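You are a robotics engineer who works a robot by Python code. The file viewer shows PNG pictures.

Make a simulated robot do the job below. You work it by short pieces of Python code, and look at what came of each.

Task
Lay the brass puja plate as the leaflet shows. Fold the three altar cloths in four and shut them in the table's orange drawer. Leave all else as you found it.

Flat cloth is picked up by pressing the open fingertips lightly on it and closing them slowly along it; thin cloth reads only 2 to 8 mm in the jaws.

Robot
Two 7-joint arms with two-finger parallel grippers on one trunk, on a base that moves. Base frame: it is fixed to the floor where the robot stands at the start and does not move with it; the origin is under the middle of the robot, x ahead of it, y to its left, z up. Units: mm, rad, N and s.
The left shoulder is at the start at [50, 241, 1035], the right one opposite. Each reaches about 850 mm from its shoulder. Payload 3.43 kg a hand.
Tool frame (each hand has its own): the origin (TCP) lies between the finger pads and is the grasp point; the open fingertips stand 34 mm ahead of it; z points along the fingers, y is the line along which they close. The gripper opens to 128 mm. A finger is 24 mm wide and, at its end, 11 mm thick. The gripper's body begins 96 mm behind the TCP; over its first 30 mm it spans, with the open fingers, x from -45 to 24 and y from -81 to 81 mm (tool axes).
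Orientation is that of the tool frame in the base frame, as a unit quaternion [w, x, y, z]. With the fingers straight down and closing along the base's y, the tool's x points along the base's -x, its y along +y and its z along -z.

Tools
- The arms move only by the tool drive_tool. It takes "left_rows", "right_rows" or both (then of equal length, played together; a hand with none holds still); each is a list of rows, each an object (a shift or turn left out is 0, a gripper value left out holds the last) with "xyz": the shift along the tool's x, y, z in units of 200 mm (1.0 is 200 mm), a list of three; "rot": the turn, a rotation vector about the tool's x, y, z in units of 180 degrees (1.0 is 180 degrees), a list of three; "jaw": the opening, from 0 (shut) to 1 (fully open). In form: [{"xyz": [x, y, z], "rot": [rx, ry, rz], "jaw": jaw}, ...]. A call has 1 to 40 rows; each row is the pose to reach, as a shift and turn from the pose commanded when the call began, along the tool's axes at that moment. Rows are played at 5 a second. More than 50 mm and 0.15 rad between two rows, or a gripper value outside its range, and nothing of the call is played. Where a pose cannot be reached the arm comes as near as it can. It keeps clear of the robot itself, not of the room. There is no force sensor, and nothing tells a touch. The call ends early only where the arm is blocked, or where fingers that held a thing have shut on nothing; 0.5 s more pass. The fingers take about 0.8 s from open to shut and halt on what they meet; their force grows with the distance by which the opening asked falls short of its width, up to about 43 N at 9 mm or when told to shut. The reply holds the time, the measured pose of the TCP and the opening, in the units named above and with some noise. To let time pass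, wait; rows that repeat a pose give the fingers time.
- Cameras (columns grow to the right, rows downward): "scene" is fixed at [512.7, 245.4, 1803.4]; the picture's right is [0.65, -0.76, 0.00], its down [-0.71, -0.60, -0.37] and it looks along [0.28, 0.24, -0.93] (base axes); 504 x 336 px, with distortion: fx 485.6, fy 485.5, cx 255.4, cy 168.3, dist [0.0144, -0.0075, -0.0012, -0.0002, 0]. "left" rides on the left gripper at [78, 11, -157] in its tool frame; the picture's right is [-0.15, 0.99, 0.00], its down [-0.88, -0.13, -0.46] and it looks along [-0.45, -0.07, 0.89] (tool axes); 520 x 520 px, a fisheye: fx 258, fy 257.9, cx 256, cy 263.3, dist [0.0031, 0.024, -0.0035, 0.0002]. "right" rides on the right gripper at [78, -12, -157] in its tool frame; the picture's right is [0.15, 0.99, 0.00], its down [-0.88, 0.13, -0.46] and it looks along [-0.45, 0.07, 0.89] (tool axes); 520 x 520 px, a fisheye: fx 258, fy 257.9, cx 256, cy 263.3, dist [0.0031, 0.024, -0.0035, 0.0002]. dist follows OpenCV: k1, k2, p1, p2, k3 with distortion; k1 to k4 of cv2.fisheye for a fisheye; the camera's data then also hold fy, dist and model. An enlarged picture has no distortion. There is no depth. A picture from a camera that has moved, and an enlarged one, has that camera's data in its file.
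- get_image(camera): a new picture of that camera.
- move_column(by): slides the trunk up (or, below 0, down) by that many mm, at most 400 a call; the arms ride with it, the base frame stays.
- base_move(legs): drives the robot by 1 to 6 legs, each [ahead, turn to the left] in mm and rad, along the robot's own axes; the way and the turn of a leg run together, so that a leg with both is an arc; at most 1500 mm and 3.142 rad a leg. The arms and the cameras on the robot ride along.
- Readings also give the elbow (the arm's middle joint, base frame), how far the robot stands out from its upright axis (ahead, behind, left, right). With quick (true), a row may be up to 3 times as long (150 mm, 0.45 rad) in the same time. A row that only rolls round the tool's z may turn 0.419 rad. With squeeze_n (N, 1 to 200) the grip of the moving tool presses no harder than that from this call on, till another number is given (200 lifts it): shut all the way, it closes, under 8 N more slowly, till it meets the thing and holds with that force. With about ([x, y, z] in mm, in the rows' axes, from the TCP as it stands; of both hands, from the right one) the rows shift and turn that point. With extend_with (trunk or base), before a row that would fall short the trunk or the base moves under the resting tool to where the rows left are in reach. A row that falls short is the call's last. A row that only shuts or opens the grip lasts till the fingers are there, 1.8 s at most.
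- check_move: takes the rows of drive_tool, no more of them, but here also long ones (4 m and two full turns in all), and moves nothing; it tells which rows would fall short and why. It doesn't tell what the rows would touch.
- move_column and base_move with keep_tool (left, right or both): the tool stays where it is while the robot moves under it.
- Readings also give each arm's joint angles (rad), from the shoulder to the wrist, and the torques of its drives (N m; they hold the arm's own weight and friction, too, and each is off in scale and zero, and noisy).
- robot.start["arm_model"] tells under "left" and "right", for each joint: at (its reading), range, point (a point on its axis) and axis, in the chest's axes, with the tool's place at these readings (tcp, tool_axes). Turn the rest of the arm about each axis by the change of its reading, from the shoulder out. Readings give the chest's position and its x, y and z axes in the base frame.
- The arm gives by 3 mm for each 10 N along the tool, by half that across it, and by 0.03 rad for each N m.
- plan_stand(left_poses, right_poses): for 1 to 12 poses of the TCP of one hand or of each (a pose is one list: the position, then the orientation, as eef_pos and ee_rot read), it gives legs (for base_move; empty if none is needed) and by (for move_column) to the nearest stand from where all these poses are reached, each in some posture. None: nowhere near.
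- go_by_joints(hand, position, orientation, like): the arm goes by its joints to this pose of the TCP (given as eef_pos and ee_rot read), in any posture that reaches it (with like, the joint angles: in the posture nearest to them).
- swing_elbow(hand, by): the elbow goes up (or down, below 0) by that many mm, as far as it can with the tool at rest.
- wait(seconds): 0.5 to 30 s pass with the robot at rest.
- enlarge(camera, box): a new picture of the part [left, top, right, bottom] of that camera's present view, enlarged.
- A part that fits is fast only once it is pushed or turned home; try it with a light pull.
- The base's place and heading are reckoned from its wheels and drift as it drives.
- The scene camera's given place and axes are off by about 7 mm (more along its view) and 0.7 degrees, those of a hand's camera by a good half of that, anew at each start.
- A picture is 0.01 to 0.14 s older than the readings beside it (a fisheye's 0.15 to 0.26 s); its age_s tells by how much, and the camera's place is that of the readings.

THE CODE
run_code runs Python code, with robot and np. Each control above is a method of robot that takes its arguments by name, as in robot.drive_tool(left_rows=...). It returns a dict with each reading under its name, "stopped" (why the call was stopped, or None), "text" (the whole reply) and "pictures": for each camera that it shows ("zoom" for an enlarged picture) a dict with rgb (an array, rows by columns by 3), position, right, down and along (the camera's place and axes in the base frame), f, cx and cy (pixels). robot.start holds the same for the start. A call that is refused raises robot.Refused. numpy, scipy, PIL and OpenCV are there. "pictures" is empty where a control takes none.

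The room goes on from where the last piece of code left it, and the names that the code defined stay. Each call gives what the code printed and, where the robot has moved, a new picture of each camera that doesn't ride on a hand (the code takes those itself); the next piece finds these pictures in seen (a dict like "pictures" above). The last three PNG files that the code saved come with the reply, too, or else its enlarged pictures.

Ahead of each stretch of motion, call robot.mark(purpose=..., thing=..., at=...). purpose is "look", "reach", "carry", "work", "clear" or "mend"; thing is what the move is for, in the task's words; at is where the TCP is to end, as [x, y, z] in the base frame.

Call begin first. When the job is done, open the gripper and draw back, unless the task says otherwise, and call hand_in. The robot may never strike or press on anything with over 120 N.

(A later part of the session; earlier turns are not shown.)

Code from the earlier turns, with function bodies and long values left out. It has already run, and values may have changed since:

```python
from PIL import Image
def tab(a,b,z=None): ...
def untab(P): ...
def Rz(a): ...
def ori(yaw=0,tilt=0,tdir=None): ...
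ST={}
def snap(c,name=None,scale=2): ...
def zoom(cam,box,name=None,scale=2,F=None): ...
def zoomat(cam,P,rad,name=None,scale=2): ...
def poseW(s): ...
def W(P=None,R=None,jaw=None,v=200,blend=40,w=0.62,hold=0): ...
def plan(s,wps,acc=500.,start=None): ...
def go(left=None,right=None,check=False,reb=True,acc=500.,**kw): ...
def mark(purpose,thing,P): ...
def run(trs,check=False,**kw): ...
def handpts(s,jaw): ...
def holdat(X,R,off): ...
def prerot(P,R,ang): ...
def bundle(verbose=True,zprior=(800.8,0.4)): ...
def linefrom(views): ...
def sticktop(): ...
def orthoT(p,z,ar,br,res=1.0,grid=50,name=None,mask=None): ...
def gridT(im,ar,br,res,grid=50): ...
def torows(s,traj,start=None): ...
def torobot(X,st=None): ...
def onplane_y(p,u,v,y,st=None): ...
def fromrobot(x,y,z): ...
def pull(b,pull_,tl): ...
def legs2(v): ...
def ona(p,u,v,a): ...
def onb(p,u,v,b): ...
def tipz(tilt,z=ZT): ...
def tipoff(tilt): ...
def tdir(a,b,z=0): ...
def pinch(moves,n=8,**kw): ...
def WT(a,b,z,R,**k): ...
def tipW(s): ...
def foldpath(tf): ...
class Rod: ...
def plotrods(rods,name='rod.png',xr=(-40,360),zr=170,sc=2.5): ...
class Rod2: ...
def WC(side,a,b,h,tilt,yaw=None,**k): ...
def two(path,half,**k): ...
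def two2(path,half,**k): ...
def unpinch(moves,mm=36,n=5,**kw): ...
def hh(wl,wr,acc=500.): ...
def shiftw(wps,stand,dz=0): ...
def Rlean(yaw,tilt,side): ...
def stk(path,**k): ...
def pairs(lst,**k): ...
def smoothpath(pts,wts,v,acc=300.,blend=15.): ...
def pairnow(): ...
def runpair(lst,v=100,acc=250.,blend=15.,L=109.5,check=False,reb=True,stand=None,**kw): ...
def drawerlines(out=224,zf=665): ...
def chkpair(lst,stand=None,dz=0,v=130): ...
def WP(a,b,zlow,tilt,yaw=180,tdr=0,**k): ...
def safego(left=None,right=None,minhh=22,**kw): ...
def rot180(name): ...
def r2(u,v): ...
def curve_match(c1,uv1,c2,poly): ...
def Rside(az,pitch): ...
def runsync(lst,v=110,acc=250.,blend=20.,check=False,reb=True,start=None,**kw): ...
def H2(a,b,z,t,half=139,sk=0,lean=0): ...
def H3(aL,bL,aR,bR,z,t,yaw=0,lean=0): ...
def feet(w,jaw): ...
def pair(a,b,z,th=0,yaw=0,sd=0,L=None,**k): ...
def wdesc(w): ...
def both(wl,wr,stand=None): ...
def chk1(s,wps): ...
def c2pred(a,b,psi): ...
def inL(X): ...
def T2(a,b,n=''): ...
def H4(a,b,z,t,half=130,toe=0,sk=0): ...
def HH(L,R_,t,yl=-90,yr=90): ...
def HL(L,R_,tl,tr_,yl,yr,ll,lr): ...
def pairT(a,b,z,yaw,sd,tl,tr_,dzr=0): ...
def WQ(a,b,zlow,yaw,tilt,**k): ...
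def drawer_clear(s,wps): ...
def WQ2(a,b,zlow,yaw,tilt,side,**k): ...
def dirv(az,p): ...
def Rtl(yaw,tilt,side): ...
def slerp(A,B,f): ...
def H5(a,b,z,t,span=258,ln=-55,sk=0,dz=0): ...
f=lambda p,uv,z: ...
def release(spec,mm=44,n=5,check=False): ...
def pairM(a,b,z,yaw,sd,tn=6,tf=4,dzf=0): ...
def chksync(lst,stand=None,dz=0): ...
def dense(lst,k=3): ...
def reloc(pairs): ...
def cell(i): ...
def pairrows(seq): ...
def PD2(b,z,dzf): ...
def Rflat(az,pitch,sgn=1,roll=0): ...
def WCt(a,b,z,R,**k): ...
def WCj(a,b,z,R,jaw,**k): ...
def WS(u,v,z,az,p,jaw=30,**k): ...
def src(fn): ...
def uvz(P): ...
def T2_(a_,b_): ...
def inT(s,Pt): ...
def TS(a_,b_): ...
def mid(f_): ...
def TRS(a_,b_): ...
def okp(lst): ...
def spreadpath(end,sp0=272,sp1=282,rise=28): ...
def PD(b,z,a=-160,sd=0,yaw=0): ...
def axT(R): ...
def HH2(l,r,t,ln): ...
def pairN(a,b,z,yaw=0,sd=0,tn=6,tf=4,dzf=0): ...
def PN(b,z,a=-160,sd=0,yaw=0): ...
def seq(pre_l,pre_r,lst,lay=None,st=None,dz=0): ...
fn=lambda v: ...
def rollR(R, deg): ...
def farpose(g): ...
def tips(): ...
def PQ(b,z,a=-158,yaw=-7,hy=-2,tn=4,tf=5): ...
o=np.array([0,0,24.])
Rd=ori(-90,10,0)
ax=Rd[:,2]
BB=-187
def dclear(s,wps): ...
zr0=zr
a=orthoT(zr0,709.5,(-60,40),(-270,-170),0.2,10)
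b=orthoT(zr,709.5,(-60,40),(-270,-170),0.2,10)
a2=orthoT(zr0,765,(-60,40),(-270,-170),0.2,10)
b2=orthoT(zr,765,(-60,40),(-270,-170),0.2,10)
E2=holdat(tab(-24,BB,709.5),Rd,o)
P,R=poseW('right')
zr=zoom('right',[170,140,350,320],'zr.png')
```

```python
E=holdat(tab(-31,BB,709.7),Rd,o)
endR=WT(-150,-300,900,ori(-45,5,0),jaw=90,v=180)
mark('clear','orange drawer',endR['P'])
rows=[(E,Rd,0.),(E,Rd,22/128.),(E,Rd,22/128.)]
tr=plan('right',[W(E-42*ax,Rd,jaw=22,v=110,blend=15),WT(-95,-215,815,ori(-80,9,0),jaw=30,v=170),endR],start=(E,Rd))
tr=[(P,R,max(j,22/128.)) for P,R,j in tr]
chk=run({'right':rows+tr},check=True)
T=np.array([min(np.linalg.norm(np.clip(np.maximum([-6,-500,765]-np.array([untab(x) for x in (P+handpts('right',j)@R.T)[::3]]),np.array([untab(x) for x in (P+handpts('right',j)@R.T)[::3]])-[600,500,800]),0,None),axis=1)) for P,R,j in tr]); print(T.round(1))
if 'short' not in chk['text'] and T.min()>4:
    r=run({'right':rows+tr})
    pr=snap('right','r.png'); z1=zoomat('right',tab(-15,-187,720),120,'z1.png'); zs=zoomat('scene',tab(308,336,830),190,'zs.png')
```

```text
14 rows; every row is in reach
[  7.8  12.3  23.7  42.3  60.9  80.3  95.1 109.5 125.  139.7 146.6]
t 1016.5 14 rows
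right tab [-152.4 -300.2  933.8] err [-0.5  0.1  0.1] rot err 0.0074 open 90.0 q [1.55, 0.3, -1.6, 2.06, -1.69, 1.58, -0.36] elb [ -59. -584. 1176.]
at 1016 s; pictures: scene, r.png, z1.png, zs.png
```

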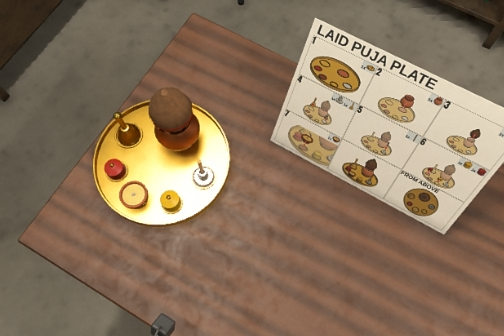

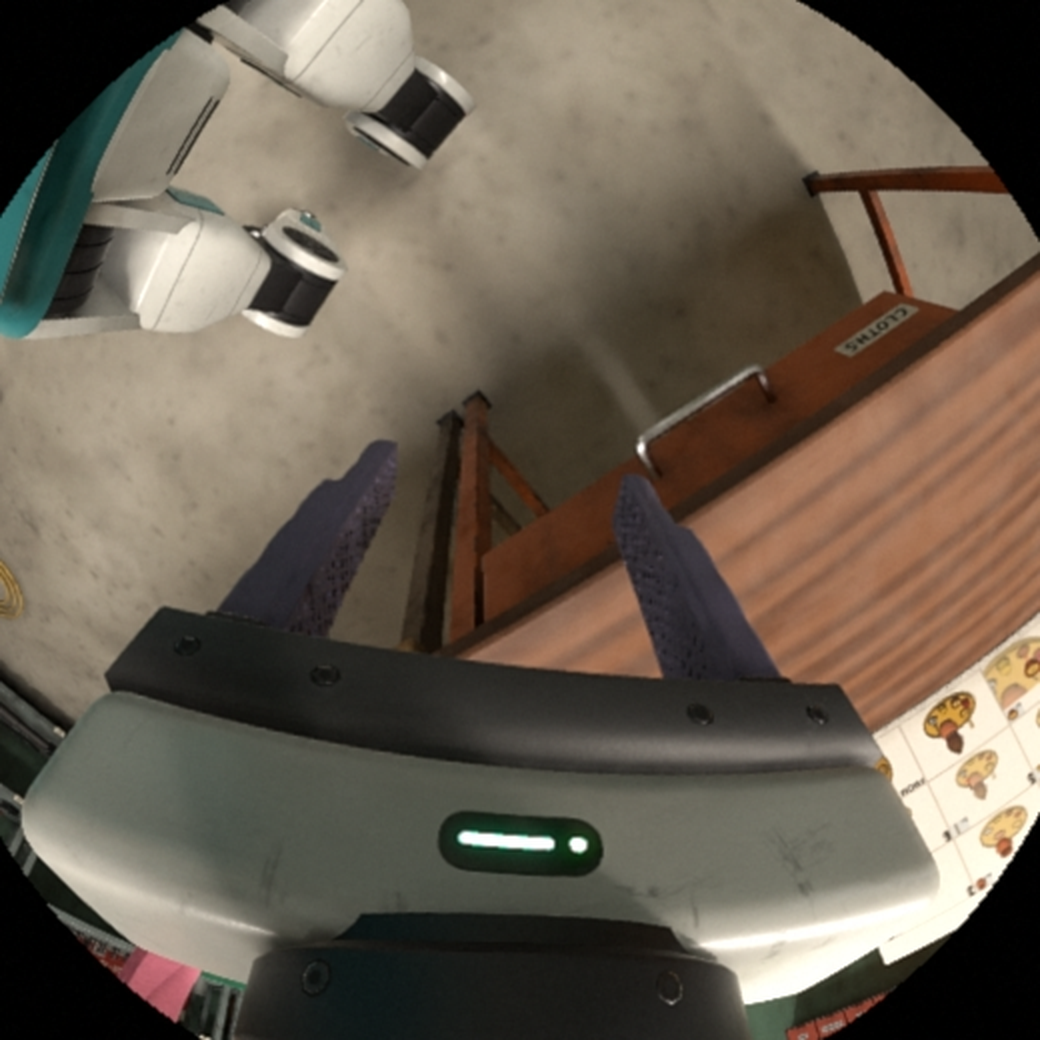

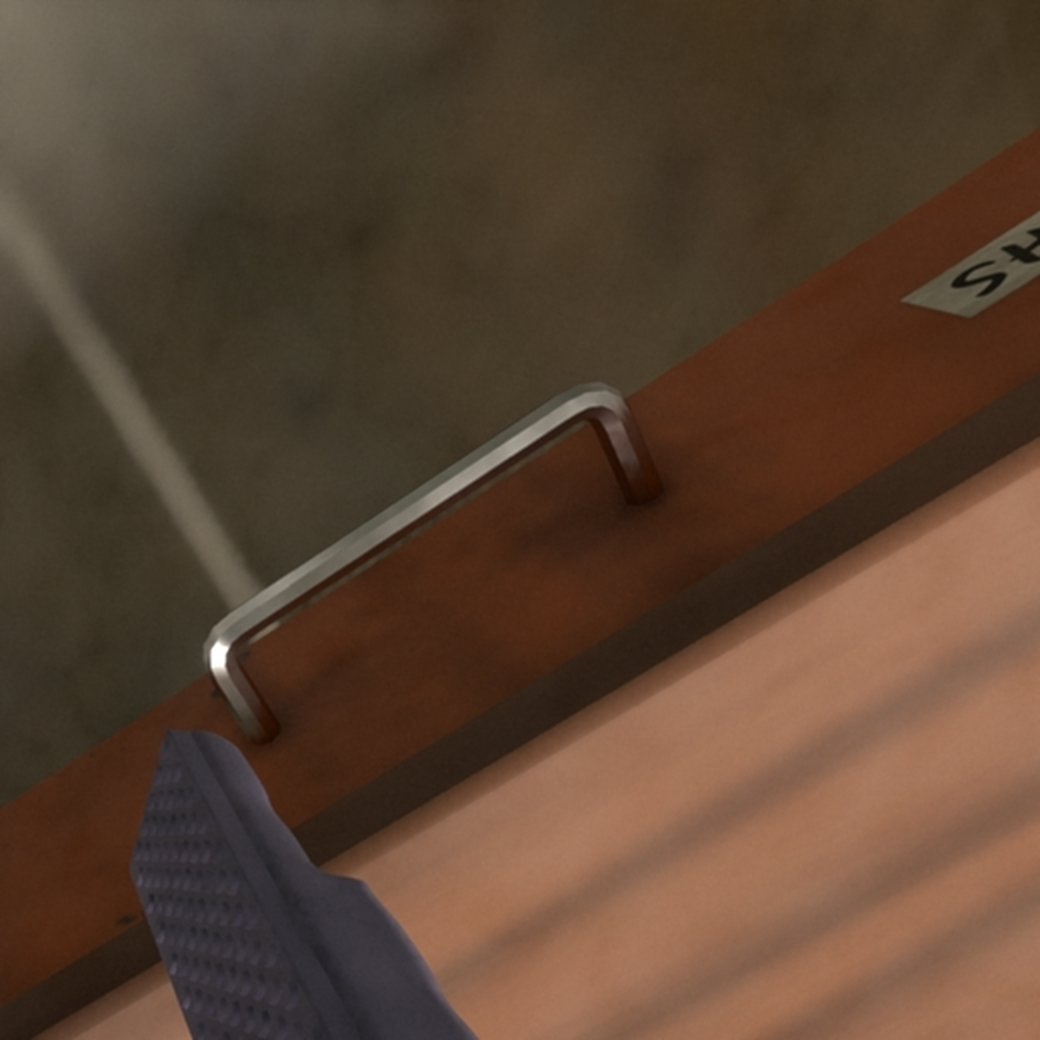

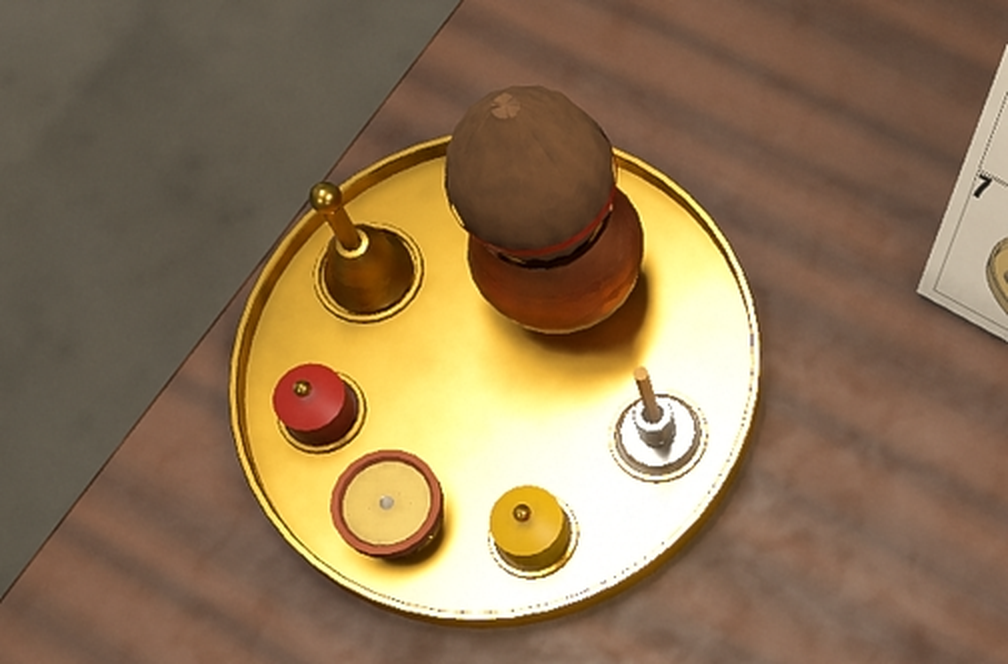

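```python
print([f(z1,uv,709.5).tolist() for uv in [(300,583),(420,508),(540,428)]],'table top edge',[f(z1,uv,798).tolist() for uv in [(500,775),(900,525)]])
zz=zoom('scene',[262,10,504,240],'a.png'); zy=zoom('scene',[330,140,470,235],'b.png')
print(ST['left_opening'],ST['right_opening'])
```

```text
[[-32.2, -214.1, 709.5], [-31.1, -177.0, 709.5], [-31.4, -141.1, 709.5]] table top edge [[-5.5, -206.2, 798.0], [-8.8, -110.3, 798.0]]
80.6 90.0
at 1016 s; pictures: a.png, b.png
```

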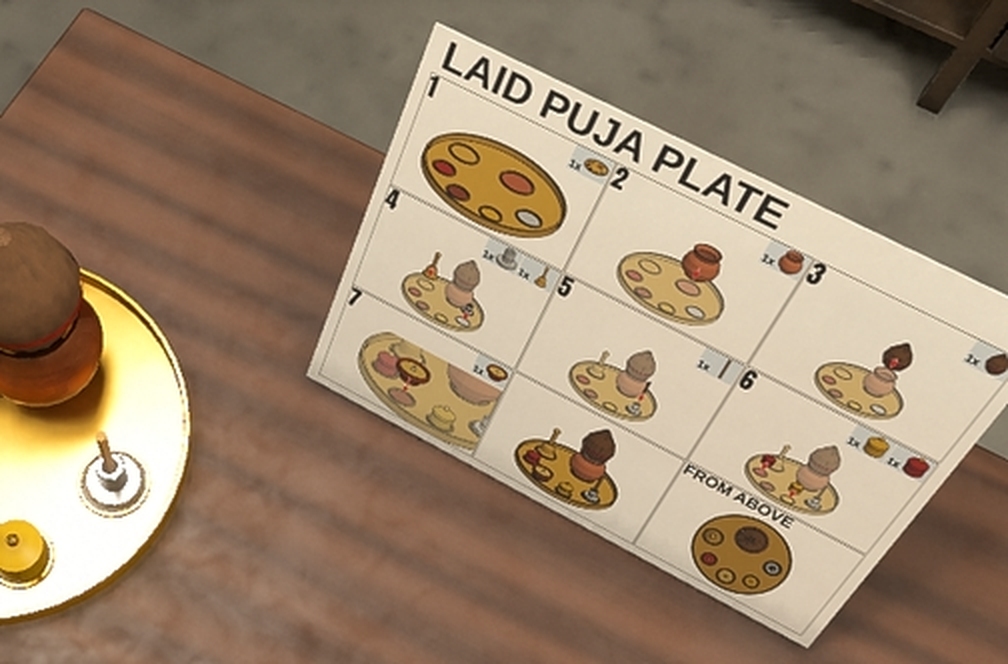

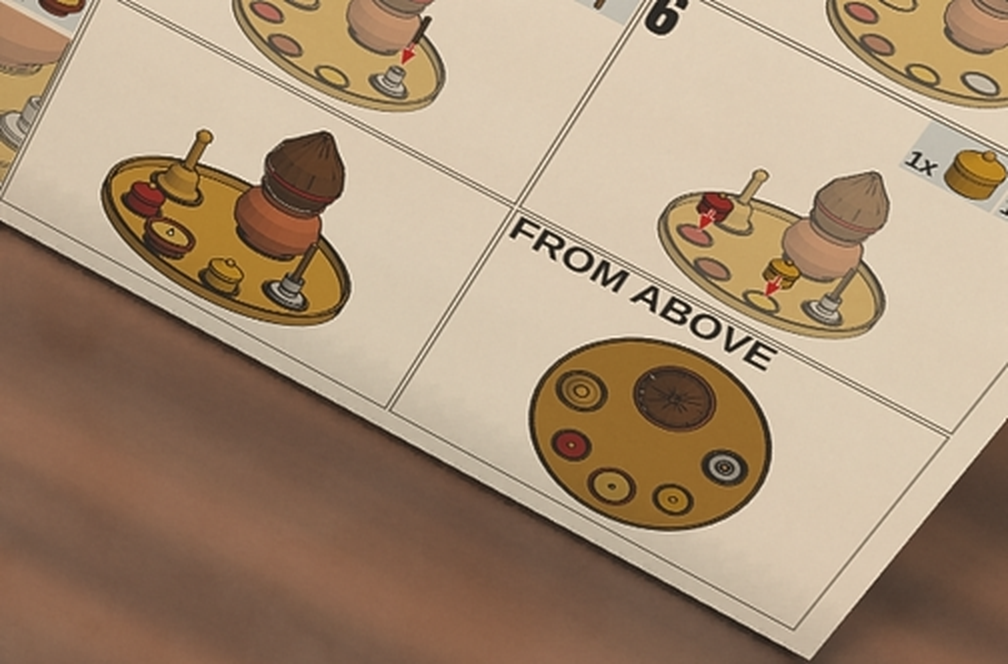

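Request:
hand_in()

```text
Handed in.
```

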